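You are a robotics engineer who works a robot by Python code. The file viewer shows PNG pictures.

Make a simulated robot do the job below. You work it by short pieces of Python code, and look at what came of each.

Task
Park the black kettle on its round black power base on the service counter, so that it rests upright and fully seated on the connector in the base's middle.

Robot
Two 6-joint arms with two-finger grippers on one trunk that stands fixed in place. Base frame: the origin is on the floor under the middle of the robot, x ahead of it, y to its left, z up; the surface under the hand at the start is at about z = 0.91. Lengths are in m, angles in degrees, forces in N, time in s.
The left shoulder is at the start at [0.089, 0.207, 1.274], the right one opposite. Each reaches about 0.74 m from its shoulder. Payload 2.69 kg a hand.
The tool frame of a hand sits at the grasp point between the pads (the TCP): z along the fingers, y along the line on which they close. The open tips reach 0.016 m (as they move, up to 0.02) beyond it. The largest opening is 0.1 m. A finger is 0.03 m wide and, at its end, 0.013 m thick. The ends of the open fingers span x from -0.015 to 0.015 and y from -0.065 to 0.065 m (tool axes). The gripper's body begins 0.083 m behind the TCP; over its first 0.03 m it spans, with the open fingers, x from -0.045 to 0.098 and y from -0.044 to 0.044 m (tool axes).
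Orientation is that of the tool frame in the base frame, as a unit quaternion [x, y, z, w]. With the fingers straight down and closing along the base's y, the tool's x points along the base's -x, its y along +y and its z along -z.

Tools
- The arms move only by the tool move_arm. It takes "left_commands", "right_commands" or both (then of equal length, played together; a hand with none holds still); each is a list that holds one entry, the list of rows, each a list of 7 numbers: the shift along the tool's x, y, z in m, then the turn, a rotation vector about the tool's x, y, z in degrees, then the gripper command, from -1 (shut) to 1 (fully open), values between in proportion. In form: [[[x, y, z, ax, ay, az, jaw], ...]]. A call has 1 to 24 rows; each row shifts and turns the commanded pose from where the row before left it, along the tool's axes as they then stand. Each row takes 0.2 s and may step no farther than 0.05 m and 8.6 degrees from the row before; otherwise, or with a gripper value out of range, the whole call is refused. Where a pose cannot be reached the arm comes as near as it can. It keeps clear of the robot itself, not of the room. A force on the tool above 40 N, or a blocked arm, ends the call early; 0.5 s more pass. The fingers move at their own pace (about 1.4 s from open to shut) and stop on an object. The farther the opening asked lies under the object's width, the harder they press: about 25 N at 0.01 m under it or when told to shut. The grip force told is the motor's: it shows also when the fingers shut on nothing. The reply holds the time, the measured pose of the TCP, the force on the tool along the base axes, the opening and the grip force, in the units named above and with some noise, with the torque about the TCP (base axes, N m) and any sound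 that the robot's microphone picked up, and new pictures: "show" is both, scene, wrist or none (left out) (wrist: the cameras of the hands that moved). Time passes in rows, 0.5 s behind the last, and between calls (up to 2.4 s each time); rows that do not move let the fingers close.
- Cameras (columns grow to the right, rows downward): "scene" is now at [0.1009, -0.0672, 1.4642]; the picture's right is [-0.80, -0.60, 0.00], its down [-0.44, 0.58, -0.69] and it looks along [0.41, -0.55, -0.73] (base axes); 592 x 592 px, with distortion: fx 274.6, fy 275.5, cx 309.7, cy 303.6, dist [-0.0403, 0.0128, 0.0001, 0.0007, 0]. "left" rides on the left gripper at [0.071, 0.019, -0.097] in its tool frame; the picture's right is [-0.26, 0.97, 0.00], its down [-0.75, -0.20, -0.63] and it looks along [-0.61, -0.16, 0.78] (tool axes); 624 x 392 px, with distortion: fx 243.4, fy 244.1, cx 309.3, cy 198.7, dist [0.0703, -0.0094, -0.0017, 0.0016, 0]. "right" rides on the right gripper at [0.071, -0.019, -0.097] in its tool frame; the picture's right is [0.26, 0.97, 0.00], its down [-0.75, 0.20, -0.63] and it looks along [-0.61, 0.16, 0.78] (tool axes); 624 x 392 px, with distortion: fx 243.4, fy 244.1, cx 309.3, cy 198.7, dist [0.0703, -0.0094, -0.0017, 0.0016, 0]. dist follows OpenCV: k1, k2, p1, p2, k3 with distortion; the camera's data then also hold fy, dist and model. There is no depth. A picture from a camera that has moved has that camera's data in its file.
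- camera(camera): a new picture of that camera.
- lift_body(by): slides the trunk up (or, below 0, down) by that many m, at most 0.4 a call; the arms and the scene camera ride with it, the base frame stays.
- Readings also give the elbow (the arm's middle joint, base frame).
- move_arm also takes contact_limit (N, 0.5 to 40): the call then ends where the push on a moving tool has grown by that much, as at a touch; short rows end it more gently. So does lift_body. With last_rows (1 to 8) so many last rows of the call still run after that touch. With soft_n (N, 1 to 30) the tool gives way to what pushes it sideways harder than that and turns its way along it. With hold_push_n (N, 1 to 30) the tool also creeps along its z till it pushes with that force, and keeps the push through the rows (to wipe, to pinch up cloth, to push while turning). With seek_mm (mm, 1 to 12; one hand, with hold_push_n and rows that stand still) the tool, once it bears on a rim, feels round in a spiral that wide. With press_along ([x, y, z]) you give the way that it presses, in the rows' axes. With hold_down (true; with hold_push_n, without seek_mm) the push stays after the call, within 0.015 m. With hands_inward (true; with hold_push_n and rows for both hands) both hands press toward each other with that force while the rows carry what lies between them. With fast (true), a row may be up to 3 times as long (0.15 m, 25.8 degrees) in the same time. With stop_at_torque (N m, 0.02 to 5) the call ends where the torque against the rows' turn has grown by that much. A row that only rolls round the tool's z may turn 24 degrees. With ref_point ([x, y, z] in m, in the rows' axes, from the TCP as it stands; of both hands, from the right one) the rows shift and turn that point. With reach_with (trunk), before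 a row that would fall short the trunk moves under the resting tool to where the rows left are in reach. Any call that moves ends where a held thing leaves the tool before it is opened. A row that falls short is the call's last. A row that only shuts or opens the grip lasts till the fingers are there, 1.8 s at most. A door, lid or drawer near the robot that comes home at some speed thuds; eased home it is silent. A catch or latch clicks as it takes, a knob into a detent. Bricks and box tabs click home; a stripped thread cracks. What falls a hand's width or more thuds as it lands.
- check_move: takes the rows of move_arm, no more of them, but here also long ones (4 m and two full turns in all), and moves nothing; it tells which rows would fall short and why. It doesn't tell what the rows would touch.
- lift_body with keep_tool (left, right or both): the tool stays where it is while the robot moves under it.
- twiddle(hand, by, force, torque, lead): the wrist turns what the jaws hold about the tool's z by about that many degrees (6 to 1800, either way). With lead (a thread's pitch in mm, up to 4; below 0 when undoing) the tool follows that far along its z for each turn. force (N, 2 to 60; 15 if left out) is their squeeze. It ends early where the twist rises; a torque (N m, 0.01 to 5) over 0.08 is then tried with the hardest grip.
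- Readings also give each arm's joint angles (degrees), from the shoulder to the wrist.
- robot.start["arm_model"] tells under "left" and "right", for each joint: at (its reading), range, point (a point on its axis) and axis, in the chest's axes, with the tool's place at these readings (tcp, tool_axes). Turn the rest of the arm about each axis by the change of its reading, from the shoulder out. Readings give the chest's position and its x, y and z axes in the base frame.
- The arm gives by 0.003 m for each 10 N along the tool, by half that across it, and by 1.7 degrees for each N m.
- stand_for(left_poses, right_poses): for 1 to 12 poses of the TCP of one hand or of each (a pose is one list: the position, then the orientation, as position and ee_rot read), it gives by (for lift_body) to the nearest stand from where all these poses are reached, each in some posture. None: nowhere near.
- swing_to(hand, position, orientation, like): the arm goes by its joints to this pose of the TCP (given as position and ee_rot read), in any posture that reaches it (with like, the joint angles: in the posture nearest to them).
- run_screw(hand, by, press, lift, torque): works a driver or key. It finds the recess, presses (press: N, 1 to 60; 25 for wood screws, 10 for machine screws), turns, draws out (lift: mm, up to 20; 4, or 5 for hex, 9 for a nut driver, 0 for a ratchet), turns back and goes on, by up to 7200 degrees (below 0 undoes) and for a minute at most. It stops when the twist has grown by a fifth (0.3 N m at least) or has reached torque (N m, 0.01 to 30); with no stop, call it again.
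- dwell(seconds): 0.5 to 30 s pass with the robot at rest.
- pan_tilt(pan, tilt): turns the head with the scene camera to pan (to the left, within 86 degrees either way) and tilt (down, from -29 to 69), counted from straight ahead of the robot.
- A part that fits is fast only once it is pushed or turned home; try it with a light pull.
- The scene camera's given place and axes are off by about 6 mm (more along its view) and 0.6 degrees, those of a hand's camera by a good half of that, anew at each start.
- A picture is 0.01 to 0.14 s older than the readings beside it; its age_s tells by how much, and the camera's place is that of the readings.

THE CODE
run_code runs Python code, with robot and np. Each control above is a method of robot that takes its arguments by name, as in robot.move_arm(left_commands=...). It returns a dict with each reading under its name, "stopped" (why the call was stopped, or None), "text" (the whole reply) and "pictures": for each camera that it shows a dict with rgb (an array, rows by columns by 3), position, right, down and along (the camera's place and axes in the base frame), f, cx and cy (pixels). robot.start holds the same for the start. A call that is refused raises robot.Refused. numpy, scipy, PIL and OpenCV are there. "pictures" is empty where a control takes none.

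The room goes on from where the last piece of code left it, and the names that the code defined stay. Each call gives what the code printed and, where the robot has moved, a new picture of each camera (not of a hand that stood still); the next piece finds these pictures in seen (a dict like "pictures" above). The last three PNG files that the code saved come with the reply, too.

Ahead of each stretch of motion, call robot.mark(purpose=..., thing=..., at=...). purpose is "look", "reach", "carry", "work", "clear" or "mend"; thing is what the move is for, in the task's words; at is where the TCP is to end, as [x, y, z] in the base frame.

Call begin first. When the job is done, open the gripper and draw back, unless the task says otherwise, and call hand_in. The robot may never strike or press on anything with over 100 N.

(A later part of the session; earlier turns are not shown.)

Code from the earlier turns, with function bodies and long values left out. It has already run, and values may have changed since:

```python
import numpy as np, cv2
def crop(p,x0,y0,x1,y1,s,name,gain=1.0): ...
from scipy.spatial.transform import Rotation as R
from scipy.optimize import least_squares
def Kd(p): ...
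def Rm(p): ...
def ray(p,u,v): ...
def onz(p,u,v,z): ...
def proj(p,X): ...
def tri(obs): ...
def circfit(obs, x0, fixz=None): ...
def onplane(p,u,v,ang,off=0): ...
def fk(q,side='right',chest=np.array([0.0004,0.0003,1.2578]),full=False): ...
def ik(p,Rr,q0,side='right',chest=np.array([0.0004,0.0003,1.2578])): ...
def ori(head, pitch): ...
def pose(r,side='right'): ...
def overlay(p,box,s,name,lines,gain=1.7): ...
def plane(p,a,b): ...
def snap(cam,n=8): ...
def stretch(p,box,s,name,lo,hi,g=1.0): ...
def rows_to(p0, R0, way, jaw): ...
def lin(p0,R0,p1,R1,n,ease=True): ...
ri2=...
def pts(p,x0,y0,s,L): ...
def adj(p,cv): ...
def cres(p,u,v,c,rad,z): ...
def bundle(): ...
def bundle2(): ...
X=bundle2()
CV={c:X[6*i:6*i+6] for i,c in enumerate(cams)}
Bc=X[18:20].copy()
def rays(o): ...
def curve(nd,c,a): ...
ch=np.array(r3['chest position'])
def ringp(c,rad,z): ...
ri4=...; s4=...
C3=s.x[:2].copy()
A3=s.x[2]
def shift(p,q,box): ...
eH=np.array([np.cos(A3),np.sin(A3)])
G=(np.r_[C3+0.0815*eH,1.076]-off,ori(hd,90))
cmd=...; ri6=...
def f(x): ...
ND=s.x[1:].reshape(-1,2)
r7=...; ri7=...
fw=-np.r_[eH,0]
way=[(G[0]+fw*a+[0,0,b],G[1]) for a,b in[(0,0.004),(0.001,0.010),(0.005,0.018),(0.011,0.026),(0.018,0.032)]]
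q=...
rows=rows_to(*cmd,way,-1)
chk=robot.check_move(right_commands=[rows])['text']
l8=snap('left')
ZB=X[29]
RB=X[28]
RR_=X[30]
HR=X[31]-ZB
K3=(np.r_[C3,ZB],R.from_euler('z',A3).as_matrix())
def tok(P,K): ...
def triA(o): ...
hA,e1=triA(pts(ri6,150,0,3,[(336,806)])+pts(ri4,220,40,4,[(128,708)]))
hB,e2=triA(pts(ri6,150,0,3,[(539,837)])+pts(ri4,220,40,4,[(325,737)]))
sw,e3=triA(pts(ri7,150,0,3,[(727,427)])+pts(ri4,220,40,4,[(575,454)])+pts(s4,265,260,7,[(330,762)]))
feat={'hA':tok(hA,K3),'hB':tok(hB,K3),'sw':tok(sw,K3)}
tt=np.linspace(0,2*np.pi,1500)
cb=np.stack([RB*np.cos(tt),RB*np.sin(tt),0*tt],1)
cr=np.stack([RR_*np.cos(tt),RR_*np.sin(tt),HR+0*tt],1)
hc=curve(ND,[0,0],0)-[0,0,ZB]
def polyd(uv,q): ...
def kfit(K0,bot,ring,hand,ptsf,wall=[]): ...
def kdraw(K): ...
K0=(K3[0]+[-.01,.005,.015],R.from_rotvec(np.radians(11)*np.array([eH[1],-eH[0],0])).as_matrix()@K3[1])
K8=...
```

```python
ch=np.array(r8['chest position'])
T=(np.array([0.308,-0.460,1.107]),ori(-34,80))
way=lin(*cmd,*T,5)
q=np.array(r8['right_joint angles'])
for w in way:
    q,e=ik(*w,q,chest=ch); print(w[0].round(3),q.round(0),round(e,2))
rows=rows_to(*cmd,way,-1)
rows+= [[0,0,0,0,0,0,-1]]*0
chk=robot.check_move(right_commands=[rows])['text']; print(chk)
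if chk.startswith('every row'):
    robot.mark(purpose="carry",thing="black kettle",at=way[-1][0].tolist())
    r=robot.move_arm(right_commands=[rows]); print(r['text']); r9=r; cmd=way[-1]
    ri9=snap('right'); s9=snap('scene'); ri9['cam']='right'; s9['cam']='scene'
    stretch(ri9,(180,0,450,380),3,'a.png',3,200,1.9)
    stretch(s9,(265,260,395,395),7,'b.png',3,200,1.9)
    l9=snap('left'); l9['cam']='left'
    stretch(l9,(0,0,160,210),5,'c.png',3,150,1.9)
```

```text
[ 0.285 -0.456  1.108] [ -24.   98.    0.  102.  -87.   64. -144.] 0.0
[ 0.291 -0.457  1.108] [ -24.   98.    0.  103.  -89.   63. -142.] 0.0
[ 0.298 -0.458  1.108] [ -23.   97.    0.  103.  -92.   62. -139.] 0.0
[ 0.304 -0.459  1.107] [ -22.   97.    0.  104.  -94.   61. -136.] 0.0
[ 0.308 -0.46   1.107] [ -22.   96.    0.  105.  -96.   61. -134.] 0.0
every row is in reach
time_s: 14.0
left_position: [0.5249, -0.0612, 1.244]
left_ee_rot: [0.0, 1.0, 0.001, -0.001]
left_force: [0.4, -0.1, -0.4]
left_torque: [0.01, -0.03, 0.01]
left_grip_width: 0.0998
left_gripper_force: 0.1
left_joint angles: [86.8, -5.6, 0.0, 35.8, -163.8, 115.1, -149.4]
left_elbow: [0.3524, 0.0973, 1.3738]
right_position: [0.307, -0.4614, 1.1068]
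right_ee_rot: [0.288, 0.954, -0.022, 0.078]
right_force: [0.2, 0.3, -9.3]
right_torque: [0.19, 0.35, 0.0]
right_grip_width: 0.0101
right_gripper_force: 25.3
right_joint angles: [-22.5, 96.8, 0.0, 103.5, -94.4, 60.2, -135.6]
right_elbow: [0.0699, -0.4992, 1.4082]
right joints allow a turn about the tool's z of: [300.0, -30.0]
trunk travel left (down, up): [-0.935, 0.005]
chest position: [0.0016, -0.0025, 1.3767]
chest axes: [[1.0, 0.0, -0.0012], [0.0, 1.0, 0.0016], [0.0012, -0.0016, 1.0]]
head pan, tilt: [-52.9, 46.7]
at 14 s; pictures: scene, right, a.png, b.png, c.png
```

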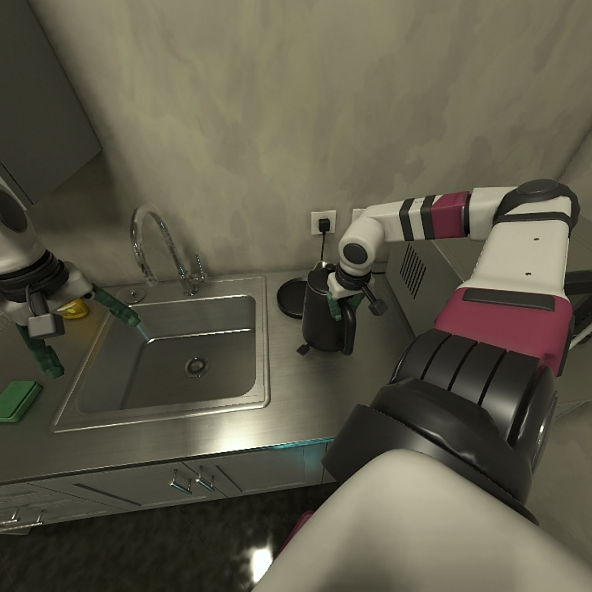

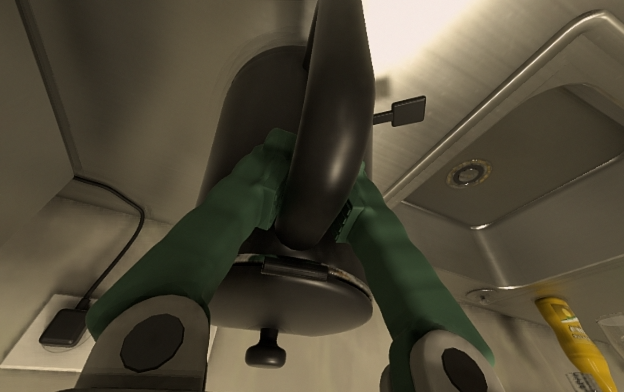

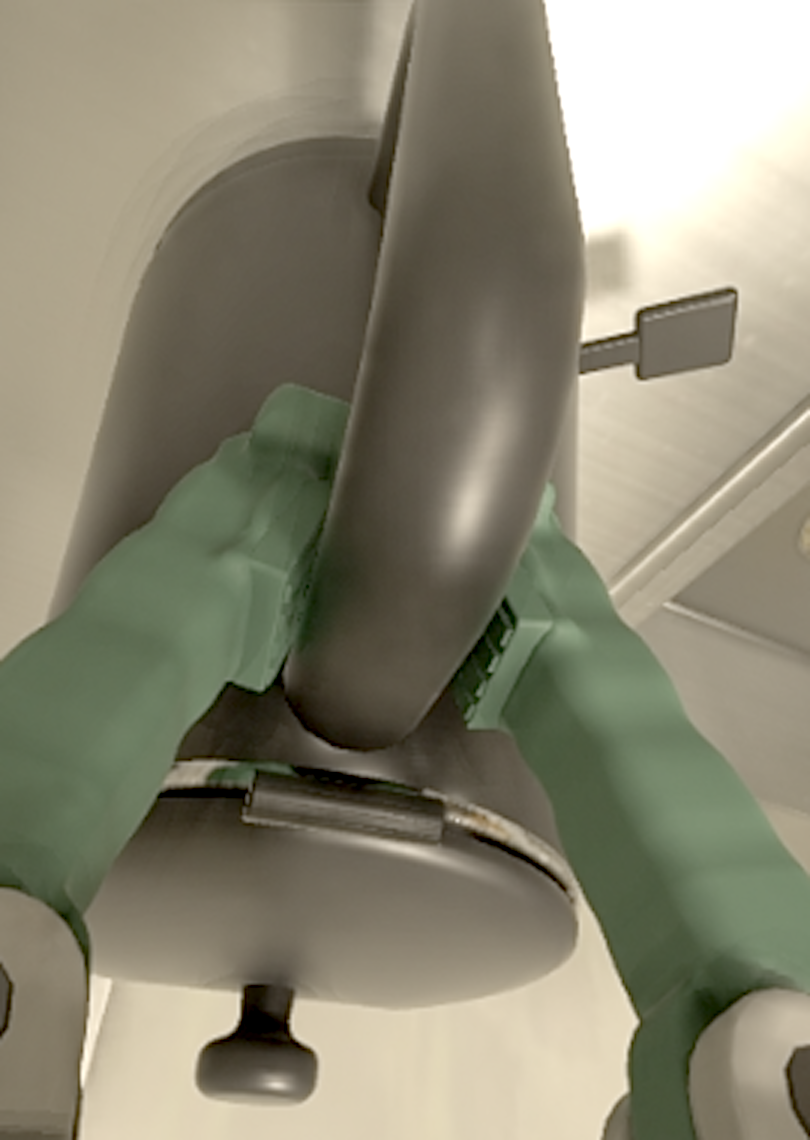

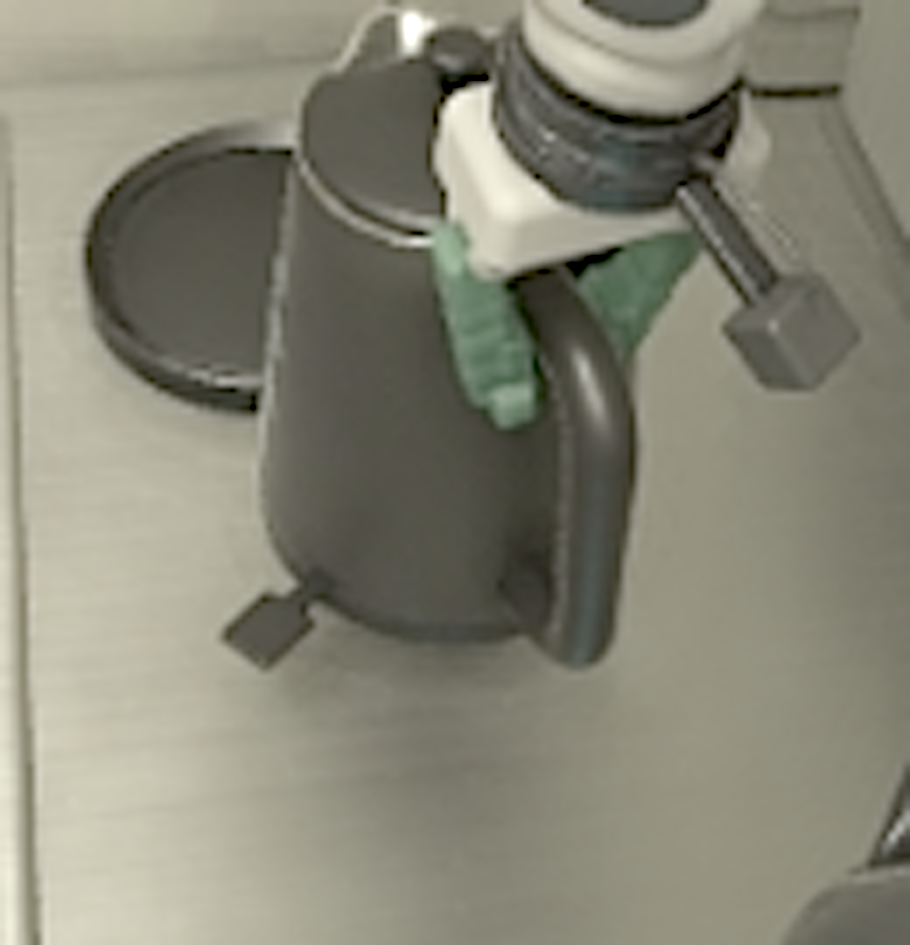

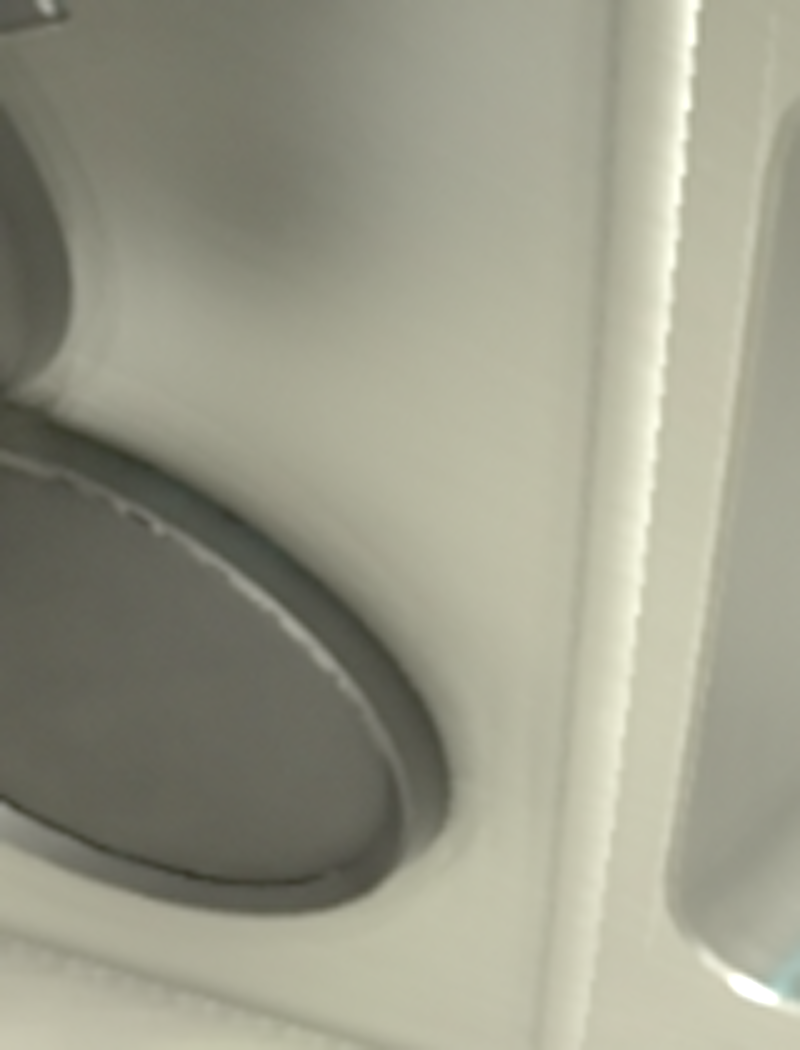

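```python
def inhand(K,rr): p,Rr=pose(rr); return (Rr.T@(K[0]-p),Rr.T@K[1])
def fromhand(H,p,Rr): return (p+Rr@H[0],Rr@H[1])
H8=inhand(K8,r8); K0=fromhand(H8,*pose(r9))
K9=kfit(K0,pts(ri9,180,0,3,[(170,225),(220,174),(290,144),(360,137)])+pts(s9,265,260,7,[(285,567),(340,613),(400,636),(460,641),(520,633)])+pts(l9,0,0,5,[(10,115),(45,190),(68,265),(70,325),(45,368)]),
  pts(ri9,180,0,3,[(175,777),(230,773),(470,819),(520,843),(560,878)])+pts(s9,265,260,7,[(305,178),(350,220),(410,242)]),
  pts(ri9,180,0,3,[(413,15),(385,220),(355,400),(320,550),(290,660),(545,10),(582,230),(573,390),(520,560),(440,695)])+pts(s9,265,260,7,[(560,400),(556,560),(636,420),(618,580),(580,667),(605,320)]),
  [('hA',pts(ri9,180,0,3,[(243,820)])[0]),('hB',pts(ri9,180,0,3,[(441,843)])[0]),('sw',pts(ri9,180,0,3,[(687,335)])[0]),('sw',pts(s9,265,260,7,[(268,629)])[0])])
H9=inhand(K9,r9); print(H8[0],H9[0],np.degrees(R.from_matrix(H9[1]@H8[1].T).as_rotvec()))
def hand_for(H,o,head):
    Mk=R.from_euler('z',head+180,degrees=True).as_matrix(); Rr=Mk@H[1].T; return (np.array(o)-Rr@H[0],Rr)
Tm=hand_for(H9,np.r_[Bc,0.945],-45); print(Tm[0],Tm[1][:,2])
# commanded = wanted + (commanded - measured) as it stands under load
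pm,Rmm=pose(r9); dP=cmd[0]-pm; dR=Rmm.T@cmd[1]; print(dP,np.degrees(R.from_matrix(dR).as_rotvec()))
T=(Tm[0]+dP,Tm[1]@dR)
way=lin(*cmd,*T,9)
for i,dz in enumerate([.003,.007,.009,.01,.01,.009,.006,.003,0]): way[i]=(way[i][0]+[0,0,dz],way[i][1])
q=np.array(r9['right_joint angles'])
for w in way:
    q,e=ik(*w,q,chest=ch); Kk=fromhand(H9,w[0]-dP,w[1]@dR.T); print(w[0].round(3),q.round(0),round(e,2),Kk[0].round(3),(cb@Kk[1].T+Kk[0])[:,2].min().round(3))
rows=rows_to(*cmd,way,-1)
print(robot.check_move(right_commands=[rows])['text'])
```

```text
origin [ 0.3672 -0.5019  0.9425] axis [ 0.0316 -0.0337  0.9989] tilt 2.6 heading 146.2 lowest [ 0.4215 -0.5601  0.9389]
[ 0.7  0.5  0.5 -0.1 -0.3 -0.5 -0.6 -0.4 -0.6 -1.3 -0.2  0.5  1.1  2.9
  1.1  0.5  0.8  0.8  0.9 -0.6 -0.7 -0.5 -0.3  0.4  0.3  0.2  0.1 -0.2
 -0.1 -0.1  0.  -0.3  0.9  0.4 -0.9 -1.1  0.4 -0.7  1.6 -0.  -1.3  4.2
  0.2  0.5 -0.5 -0.6]
[-0.0456  0.0019  0.1724] [-0.045  -0.001   0.1738] [0.0187 0.3882 0.2726]
[ 0.4692 -0.5214  1.1058] [ 0.1409 -0.1502 -0.9786]
[0.001  0.0014 0.0002] [ 0.2367 -0.7033  0.3828]
[ 0.32  -0.464  1.11 ] [ -16.   92.    0.  102.  -99.   67. -135.] 0.0 [ 0.379 -0.508  0.946] 0.942
[ 0.336 -0.47   1.114] [  -9.   87.    0.   99. -102.   74. -136.] 0.0 [ 0.395 -0.515  0.95 ] 0.947
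[ 0.356 -0.478  1.116] [  -2.   82.    0.   95. -106.   81. -138.] 0.0 [ 0.414 -0.525  0.952] 0.95
[ 0.378 -0.486  1.117] [   5.   77.    0.   90. -111.   86. -140.] 0.0 [ 0.435 -0.535  0.954] 0.951
[ 0.4   -0.494  1.116] [  11.   72.    0.   84. -116.   90. -143.] 0.0 [ 0.457 -0.546  0.954] 0.952
[ 0.422 -0.502  1.115] [  17.   68.    0.   78. -121.   92. -146.] 0.0 [ 0.478 -0.556  0.953] 0.952
[ 0.442 -0.51   1.112] [  22.   65.    0.   72. -126.   93. -148.] 0.0 [ 0.497 -0.566  0.951] 0.95
[ 0.458 -0.516  1.109] [  26.   63.    0.   66. -130.   93. -150.] 0.0 [ 0.513 -0.574  0.948] 0.948
[ 0.47  -0.52   1.106] [  29.   61.    0.   62. -132.   92. -152.] 0.0 [ 0.524 -0.579  0.945] 0.945
every row is in reach
at 14 s; pictures: scene
```

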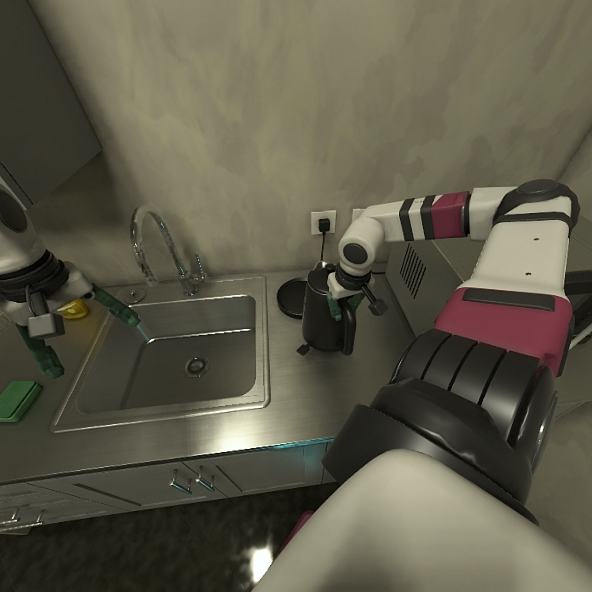

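```python
robot.mark(purpose="carry",thing="black kettle",at=T[0].tolist())
r=robot.move_arm(right_commands=[rows],contact_limit=6); print(r['text']); r10=r
if r['stopped'] is None: cmd=T
ri10=snap('right'); s10=snap('scene'); l10=snap('left'); ri10['cam']='right'; s10['cam']='scene'; l10['cam']='left'
stretch(ri10,(180,0,450,240),4,'a.png',3,200,1.9)
stretch(s10,(255,220,365,340),8,'b.png',3,200,1.9)
stretch(l10,(0,60,130,220),6,'c.png',3,150,1.9)
```

```text
time_s: 22.0
left_position: [0.5252, -0.0612, 1.2438]
left_ee_rot: [0.0, 1.0, 0.001, -0.001]
left_force: [0.2, 0.4, 0.1]
left_torque: [-0.01, 0.01, 0.0]
left_grip_width: 0.0998
left_gripper_force: 0.1
left_joint angles: [86.8, -5.6, 0.0, 35.8, -163.8, 115.1, -149.4]
left_elbow: [0.3524, 0.0973, 1.3738]
right_position: [0.4706, -0.521, 1.1055]
right_ee_rot: [0.379, 0.919, -0.047, 0.098]
right_force: [0.3, 0.7, -8.6]
right_torque: [0.26, 0.32, -0.02]
right_grip_width: 0.0101
right_gripper_force: 24.9
right_joint angles: [29.2, 61.0, 0.0, 61.1, -132.4, 91.7, -152.9]
right_elbow: [0.2035, -0.455, 1.2756]
right joints allow a turn about the tool's z of: [320.0, -20.0]
trunk travel left (down, up): [-0.935, 0.005]
chest position: [0.002, -0.0025, 1.3767]
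chest axes: [[1.0, 0.0, -0.0015], [0.0, 1.0, 0.0016], [0.0015, -0.0016, 1.0]]
head pan, tilt: [-52.9, 46.7]
at 22 s; pictures: scene, right, a.png, b.png, c.png
```

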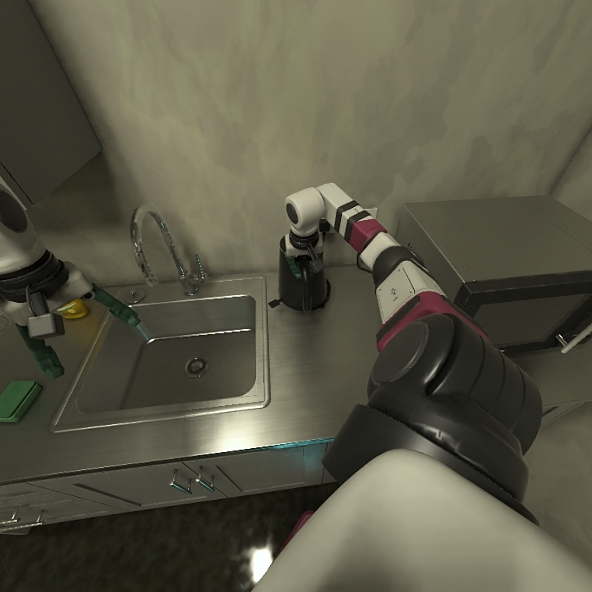

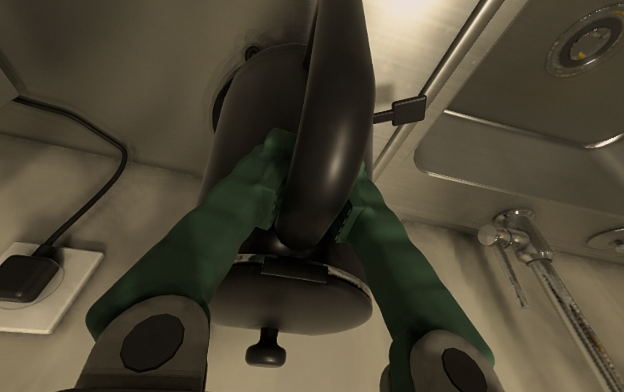

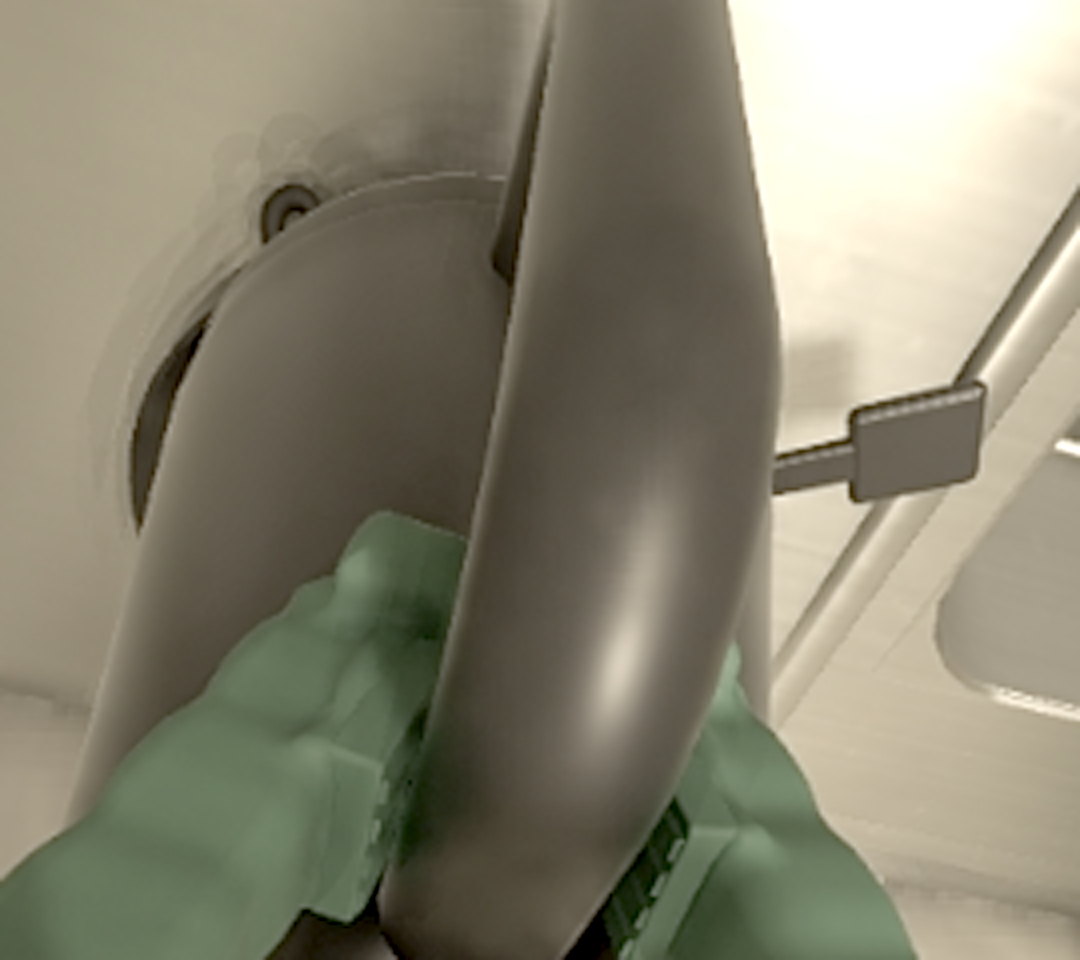

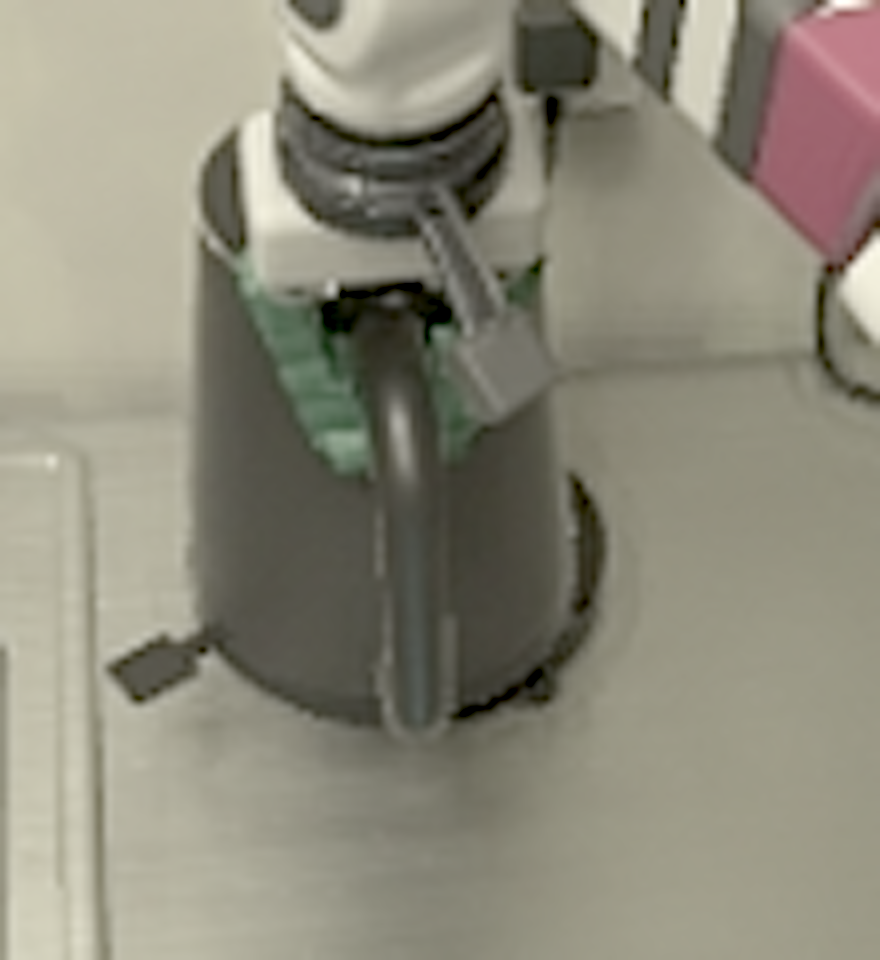

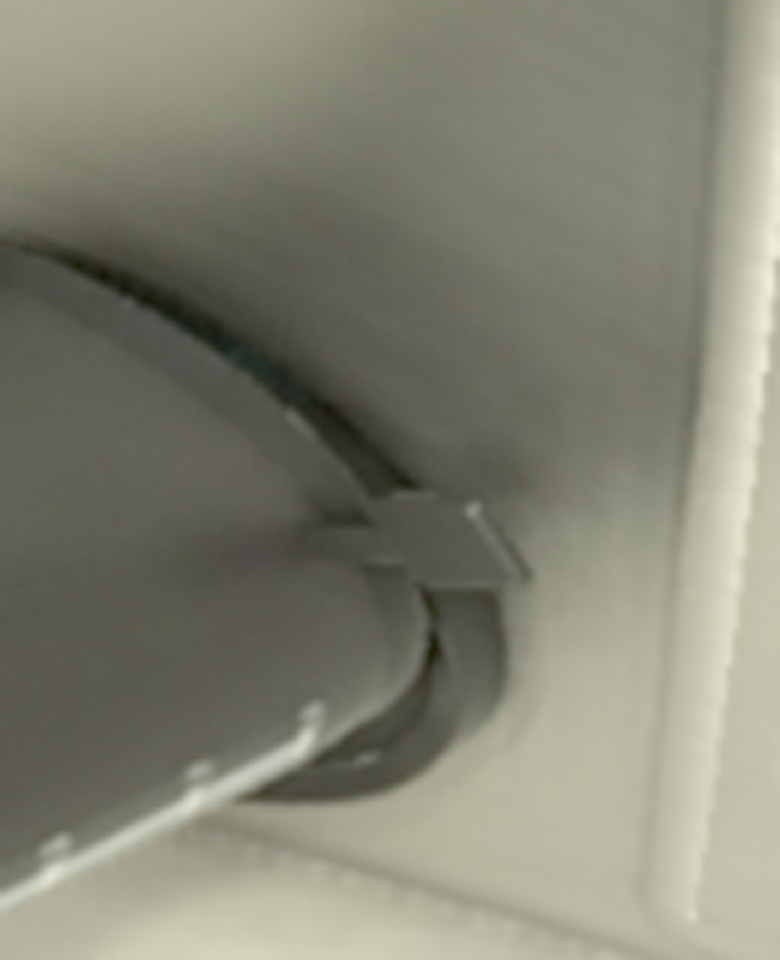

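```python
print(ri10['position'],s10['position'],s9['position'],l10['position'],l9['position'])
def bdraw(c): return [(ringp(c,X[26],X[27]),(255,0,255)),(ringp(c,X[24],X[25]),(0,255,0))]
K0=fromhand(H9,*pose(r10))
overlay(adj(ri10,CV),(180,0,450,240),4,'a.png',kdraw(K0)[:1]+bdraw(Bc),1.9)
overlay(adj(s10,CV),(255,220,365,340),8,'b.png',kdraw(K0)[:1]+bdraw(Bc),1.9)
overlay(adj(l10,CV),(0,60,130,220),6,'c.png',kdraw(K0)[:1]+bdraw(Bc),2.2)
```

```text
[ 0.3936 -0.4702  1.1851] [ 0.1028 -0.0694  1.5841] [ 0.1023 -0.0694  1.5842] [ 0.453  -0.0434  1.3416] [ 0.4526 -0.0434  1.3418]
at 22 s; pictures: a.png, b.png, c.png
```

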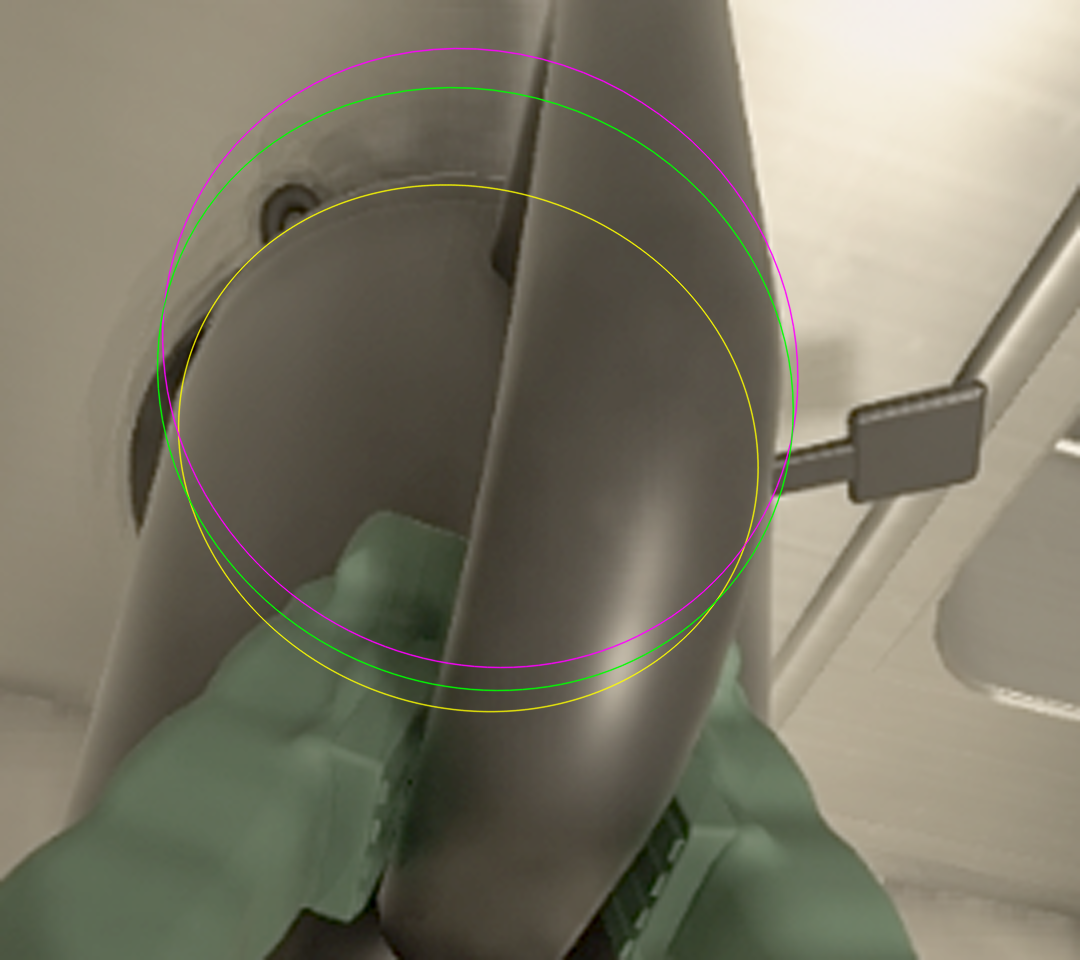

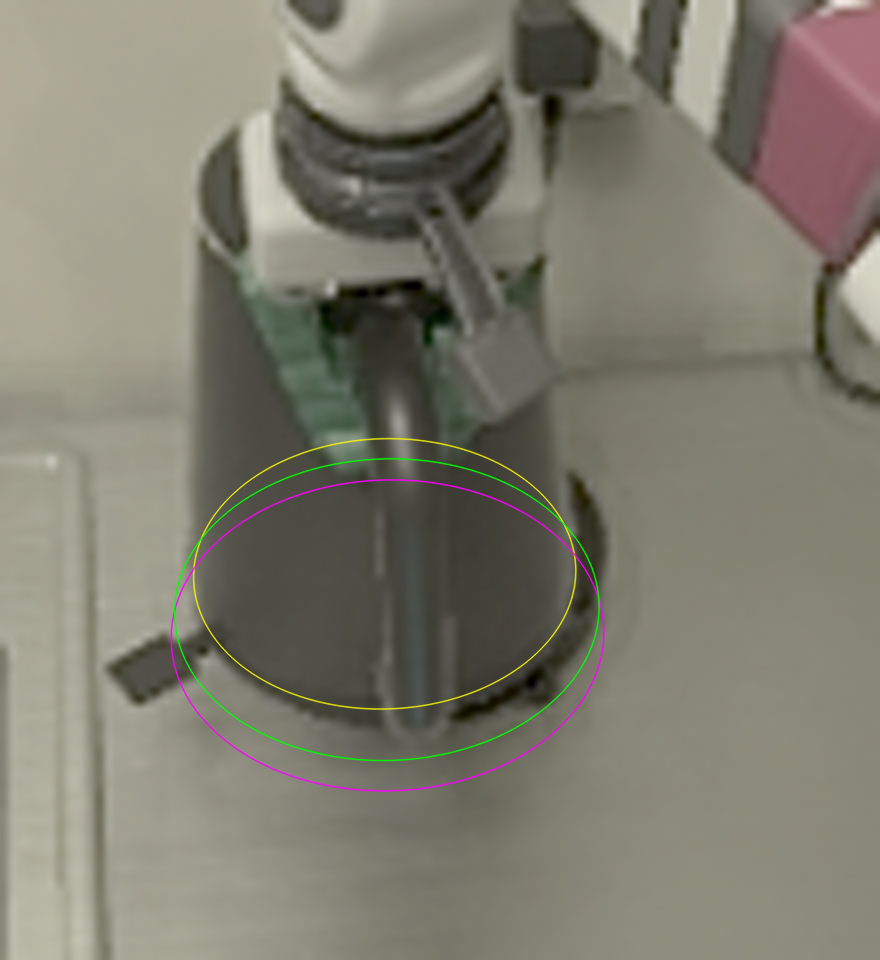

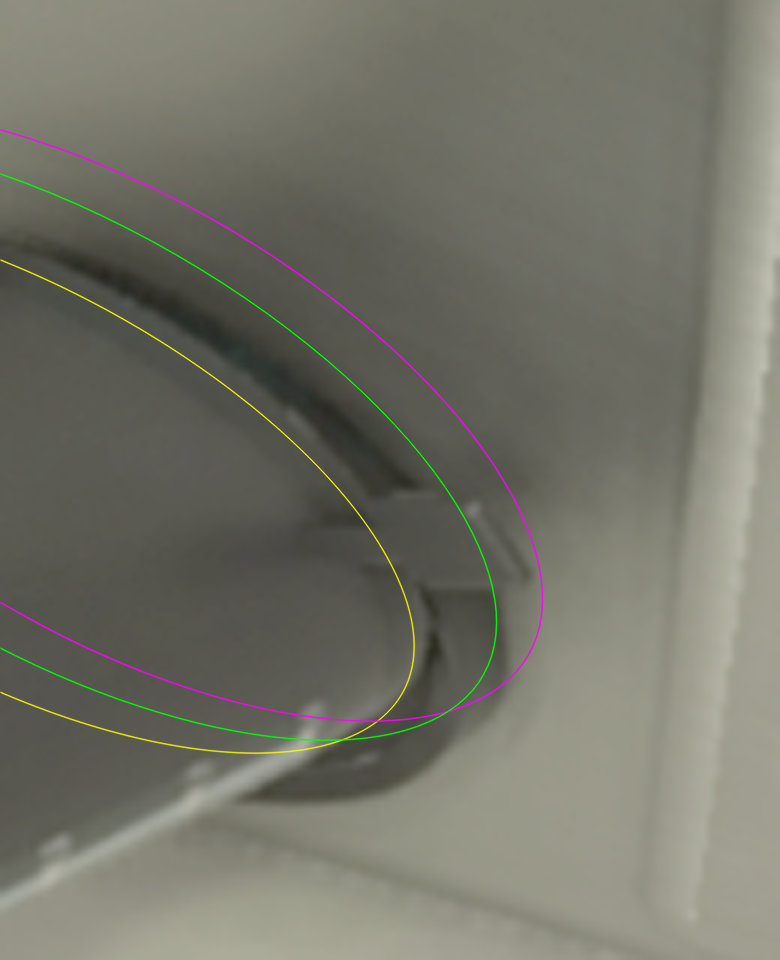

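```python
print('ring',triA(pts(ri10,180,0,4,[(292,213)])+pts(s10,255,220,8,[(540,688)])))
print('old cord start',onz(adj(ri2,CV),170+462/7,130+267/7,0.922),onz(adj(ri2,CV),170+490/7,130+228/7,0.92))
bb=pts(l10,0,60,6,[(60,250),(160,290),(260,350),(340,415),(400,475),(500,610),(507,660)])+pts(ri10,180,0,4,[(235,272),(190,322),(152,378)])+pts(s10,255,220,8,[(470,717),(510,702),(580,640),(600,595)])
bt=pts(l10,0,60,6,[(260,801),(330,800),(390,787),(435,757)])+pts(s10,255,220,8,[(578,475),(598,510)])+pts(ri10,180,0,4,[(130,470),(136,520)])
bbA=[(adj(p,CV),u,v) for p,u,v in bb]; btA=[(adj(p,CV),u,v) for p,u,v in bt]
s=least_squares(lambda c:[cres(p,u,v,c,X[26],X[27]) for p,u,v in bbA]+[cres(p,u,v,c,X[24],X[25]) for p,u,v in btA],Bc+[.02,-.03],x_scale=.01,loss='soft_l1'); B2=s.x; print(B2,B2-Bc,np.linalg.norm(B2-Bc),s.fun.round(1))
K10=kfit(K0,pts(ri10,180,0,4,[(240,272),(310,212),(380,182),(450,172),(500,175)])+pts(s10,255,220,8,[(230,660),(290,702),(360,722),(560,640)])+pts(l10,0,60,6,[(20,248),(130,298),(230,362),(310,432),(360,490),(425,600),(428,650)]),
  [],[],[('sw',pts(ri10,180,0,4,[(917,442)])[0]),('sw',pts(s10,255,220,8,[(152,668)])[0]),('sw',pts(l10,0,60,6,[(452,540)])[0]),('hA',(ri10,180+243/3-.33,820/3-.33)),('hB',(ri10,180+441/3-.33,843/3-.33))])
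overlay(adj(ri10,CV),(180,0,450,240),4,'a.png',kdraw(K10)[:1]+bdraw(B2),1.9)
overlay(adj(s10,CV),(255,220,365,340),8,'b.png',kdraw(K10)[:1]+bdraw(B2),1.9)
stretch(ri10,(205,20,305,140),9,'c.png',3,90,1.5)
```

```text
ring (array([ 0.4508, -0.5888,  0.9127]), [array([0.2, 0.1]), array([0.1, 0. ])])
old cord start [ 0.4505 -0.551   0.922 ] [ 0.4425 -0.5381  0.92  ]
[ 0.5437 -0.609 ] [ 0.0193 -0.0299] 0.035578777133370966 [-1.3 -1.8 -1.2 -0.2  0.6 -0.2  0.6  3.   3.5  0.8 -0.4 -0.4  0.3  0.4
  0.1  0.4  0.5  0.8 -0.6 -0.5 -1.3 -1.5]
origin [ 0.5259 -0.5775  0.9433] axis [0.0066 0.0069 1.    ] tilt 0.5 heading 135.6 lowest [ 0.5809 -0.52    0.9426]
[ 0.4  0.3  0.  -0.   0.   0.7 -0.  -0.8 -1.  -1.2 -1.5 -1.4 -0.7 -0.1
 -0.4 -0.1  0.5 -1.5 -0.4  0.4  1.5  0.3  1.7 -3.  -1.4  0.8]
at 22 s; pictures: a.png, b.png, c.png
```

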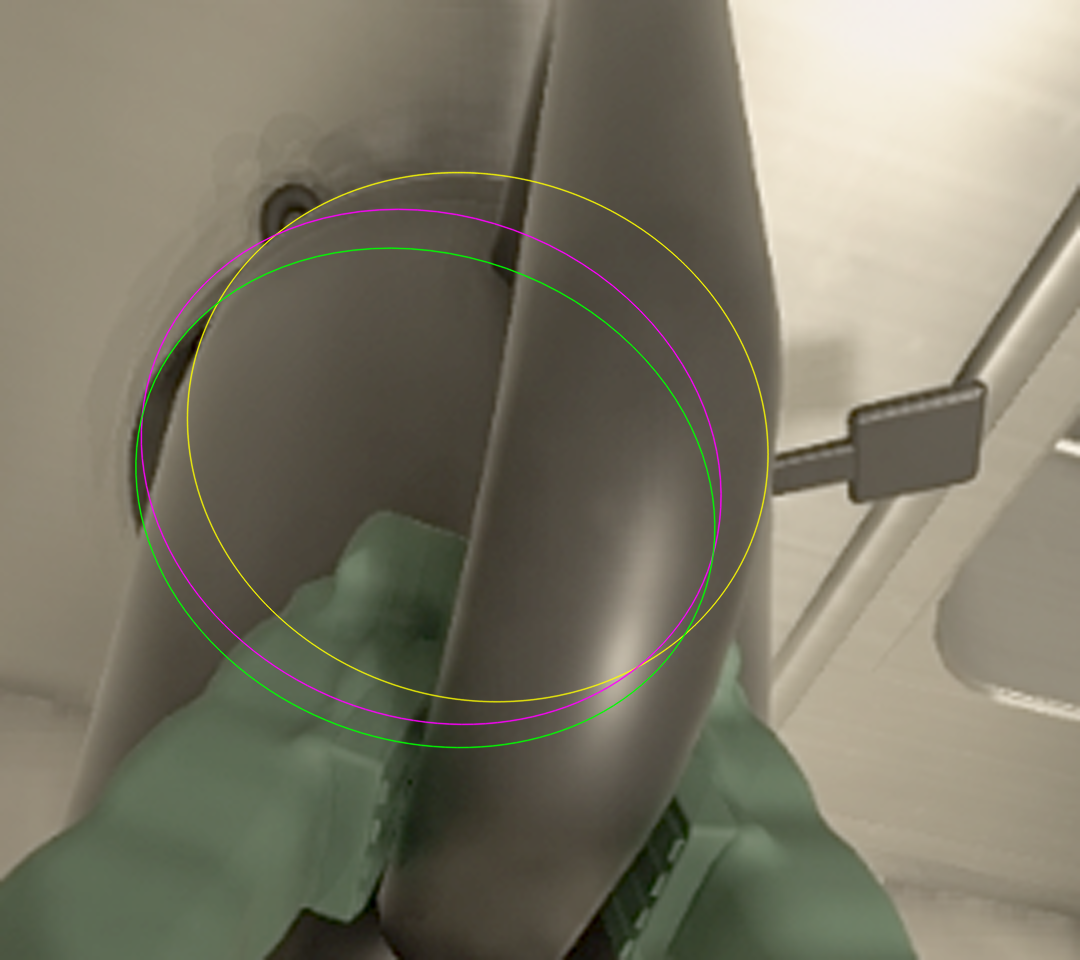

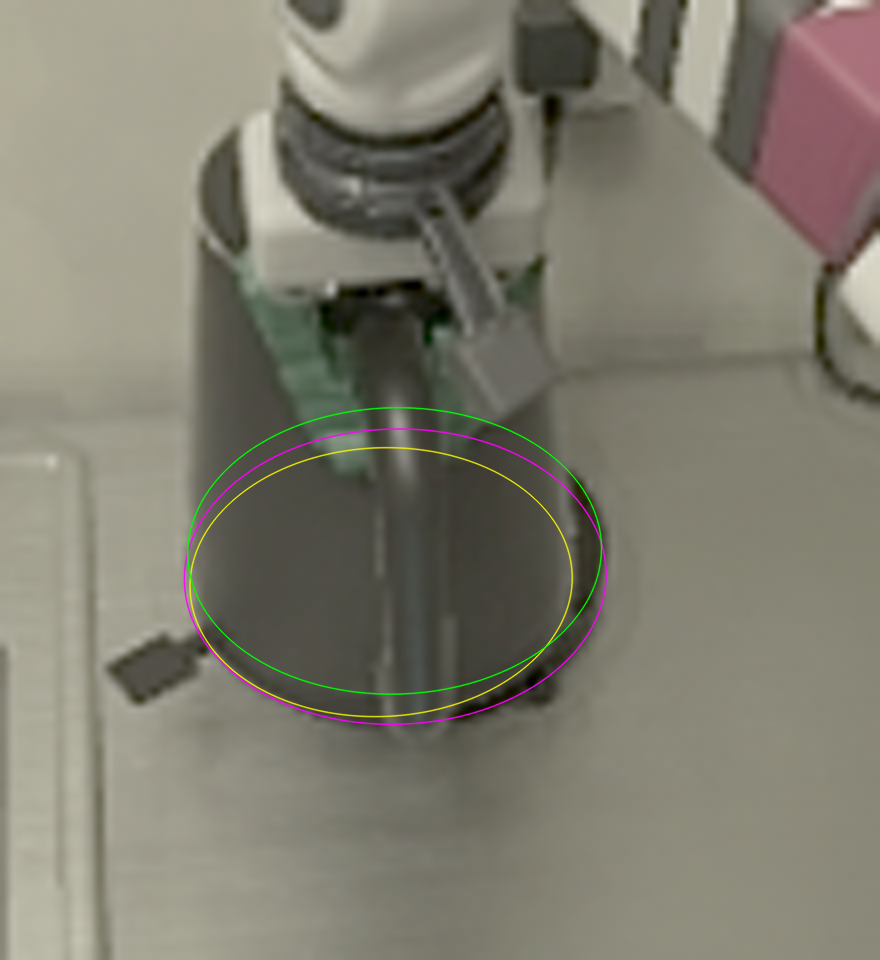

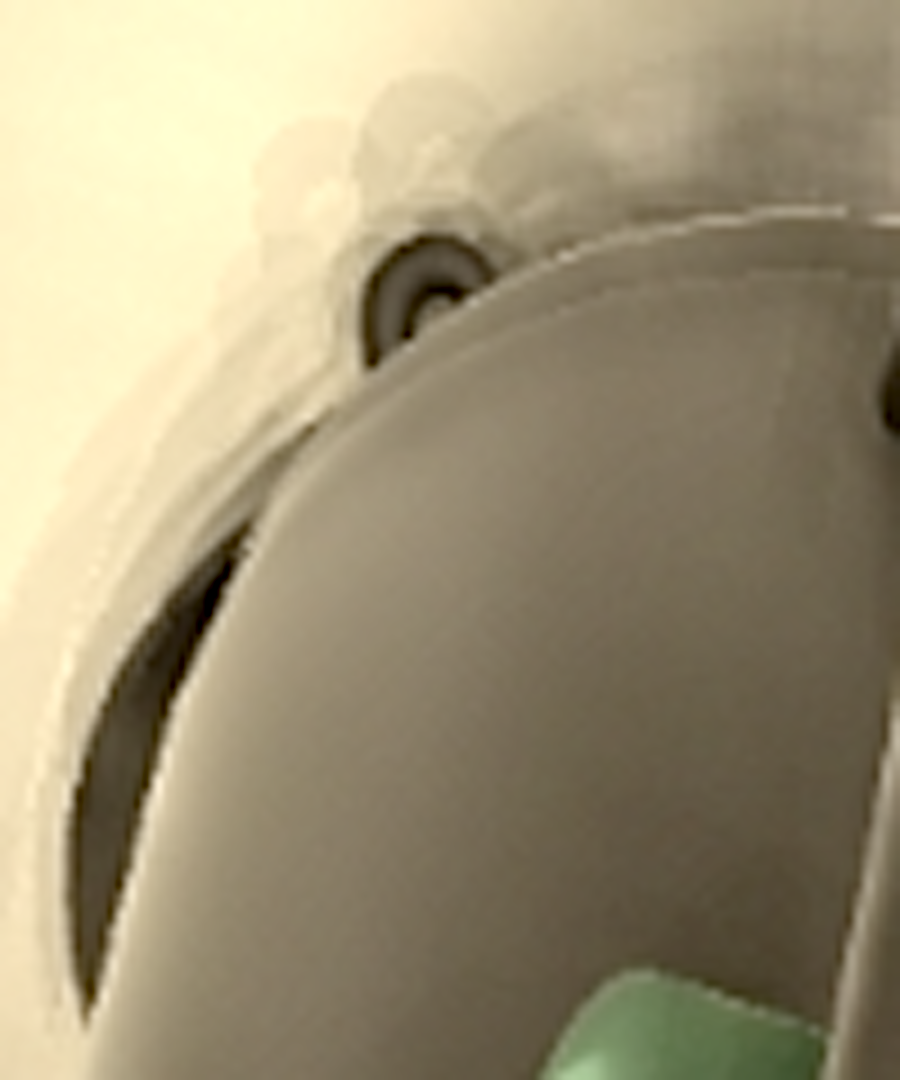

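```python
T=(cmd[0]+[0,0,0.065],cmd[1])
way=lin(*cmd,*T,5); rows=rows_to(*cmd,way,-1)
chk=robot.check_move(right_commands=[rows])['text']; print(chk)
if chk.startswith('every row'):
    robot.mark(purpose="mend",thing="black kettle",at=T[0].tolist())
    r=robot.move_arm(right_commands=[rows]); print(r['text']); r11=r; cmd=T
    ri11=snap('right'); s11=snap('scene'); l11=snap('left'); ri11['cam']='right'; s11['cam']='scene'; l11['cam']='left'
    stretch(ri11,(180,0,450,240),4,'a.png',3,200,1.9)
    stretch(s11,(255,220,365,340),8,'b.png',3,160,1.9)
    stretch(l11,(0,60,130,220),6,'c.png',3,120,1.9)
```

```text
every row is in reach
time_s: 24.2
left_position: [0.5254, -0.0615, 1.2437]
left_ee_rot: [0.0, 1.0, 0.001, -0.001]
left_force: [0.9, -1.1, 0.9]
left_torque: [0.01, 0.01, 0.03]
left_grip_width: 0.0998
left_gripper_force: 0.1
left_joint angles: [86.8, -5.6, 0.0, 35.8, -163.8, 115.1, -149.4]
left_elbow: [0.3524, 0.0973, 1.3738]
right_position: [0.4694, -0.5207, 1.1708]
right_ee_rot: [0.382, 0.918, -0.048, 0.097]
right_force: [0.0, -0.2, -8.9]
right_torque: [0.34, 0.3, -0.03]
right_grip_width: 0.0101
right_gripper_force: 25.0
right_joint angles: [34.2, 66.1, 0.0, 63.8, -129.5, 100.0, -151.5]
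right_elbow: [0.2105, -0.4603, 1.3093]
right joints allow a turn about the tool's z of: [320.0, -20.0]
trunk travel left (down, up): [-0.935, 0.005]
chest position: [0.0021, -0.0028, 1.3767]
chest axes: [[1.0, 0.0, -0.0016], [0.0, 1.0, 0.0019], [0.0016, -0.0019, 1.0]]
head pan, tilt: [-52.9, 46.7]
at 24 s; pictures: scene, right, a.png, b.png, c.png
```

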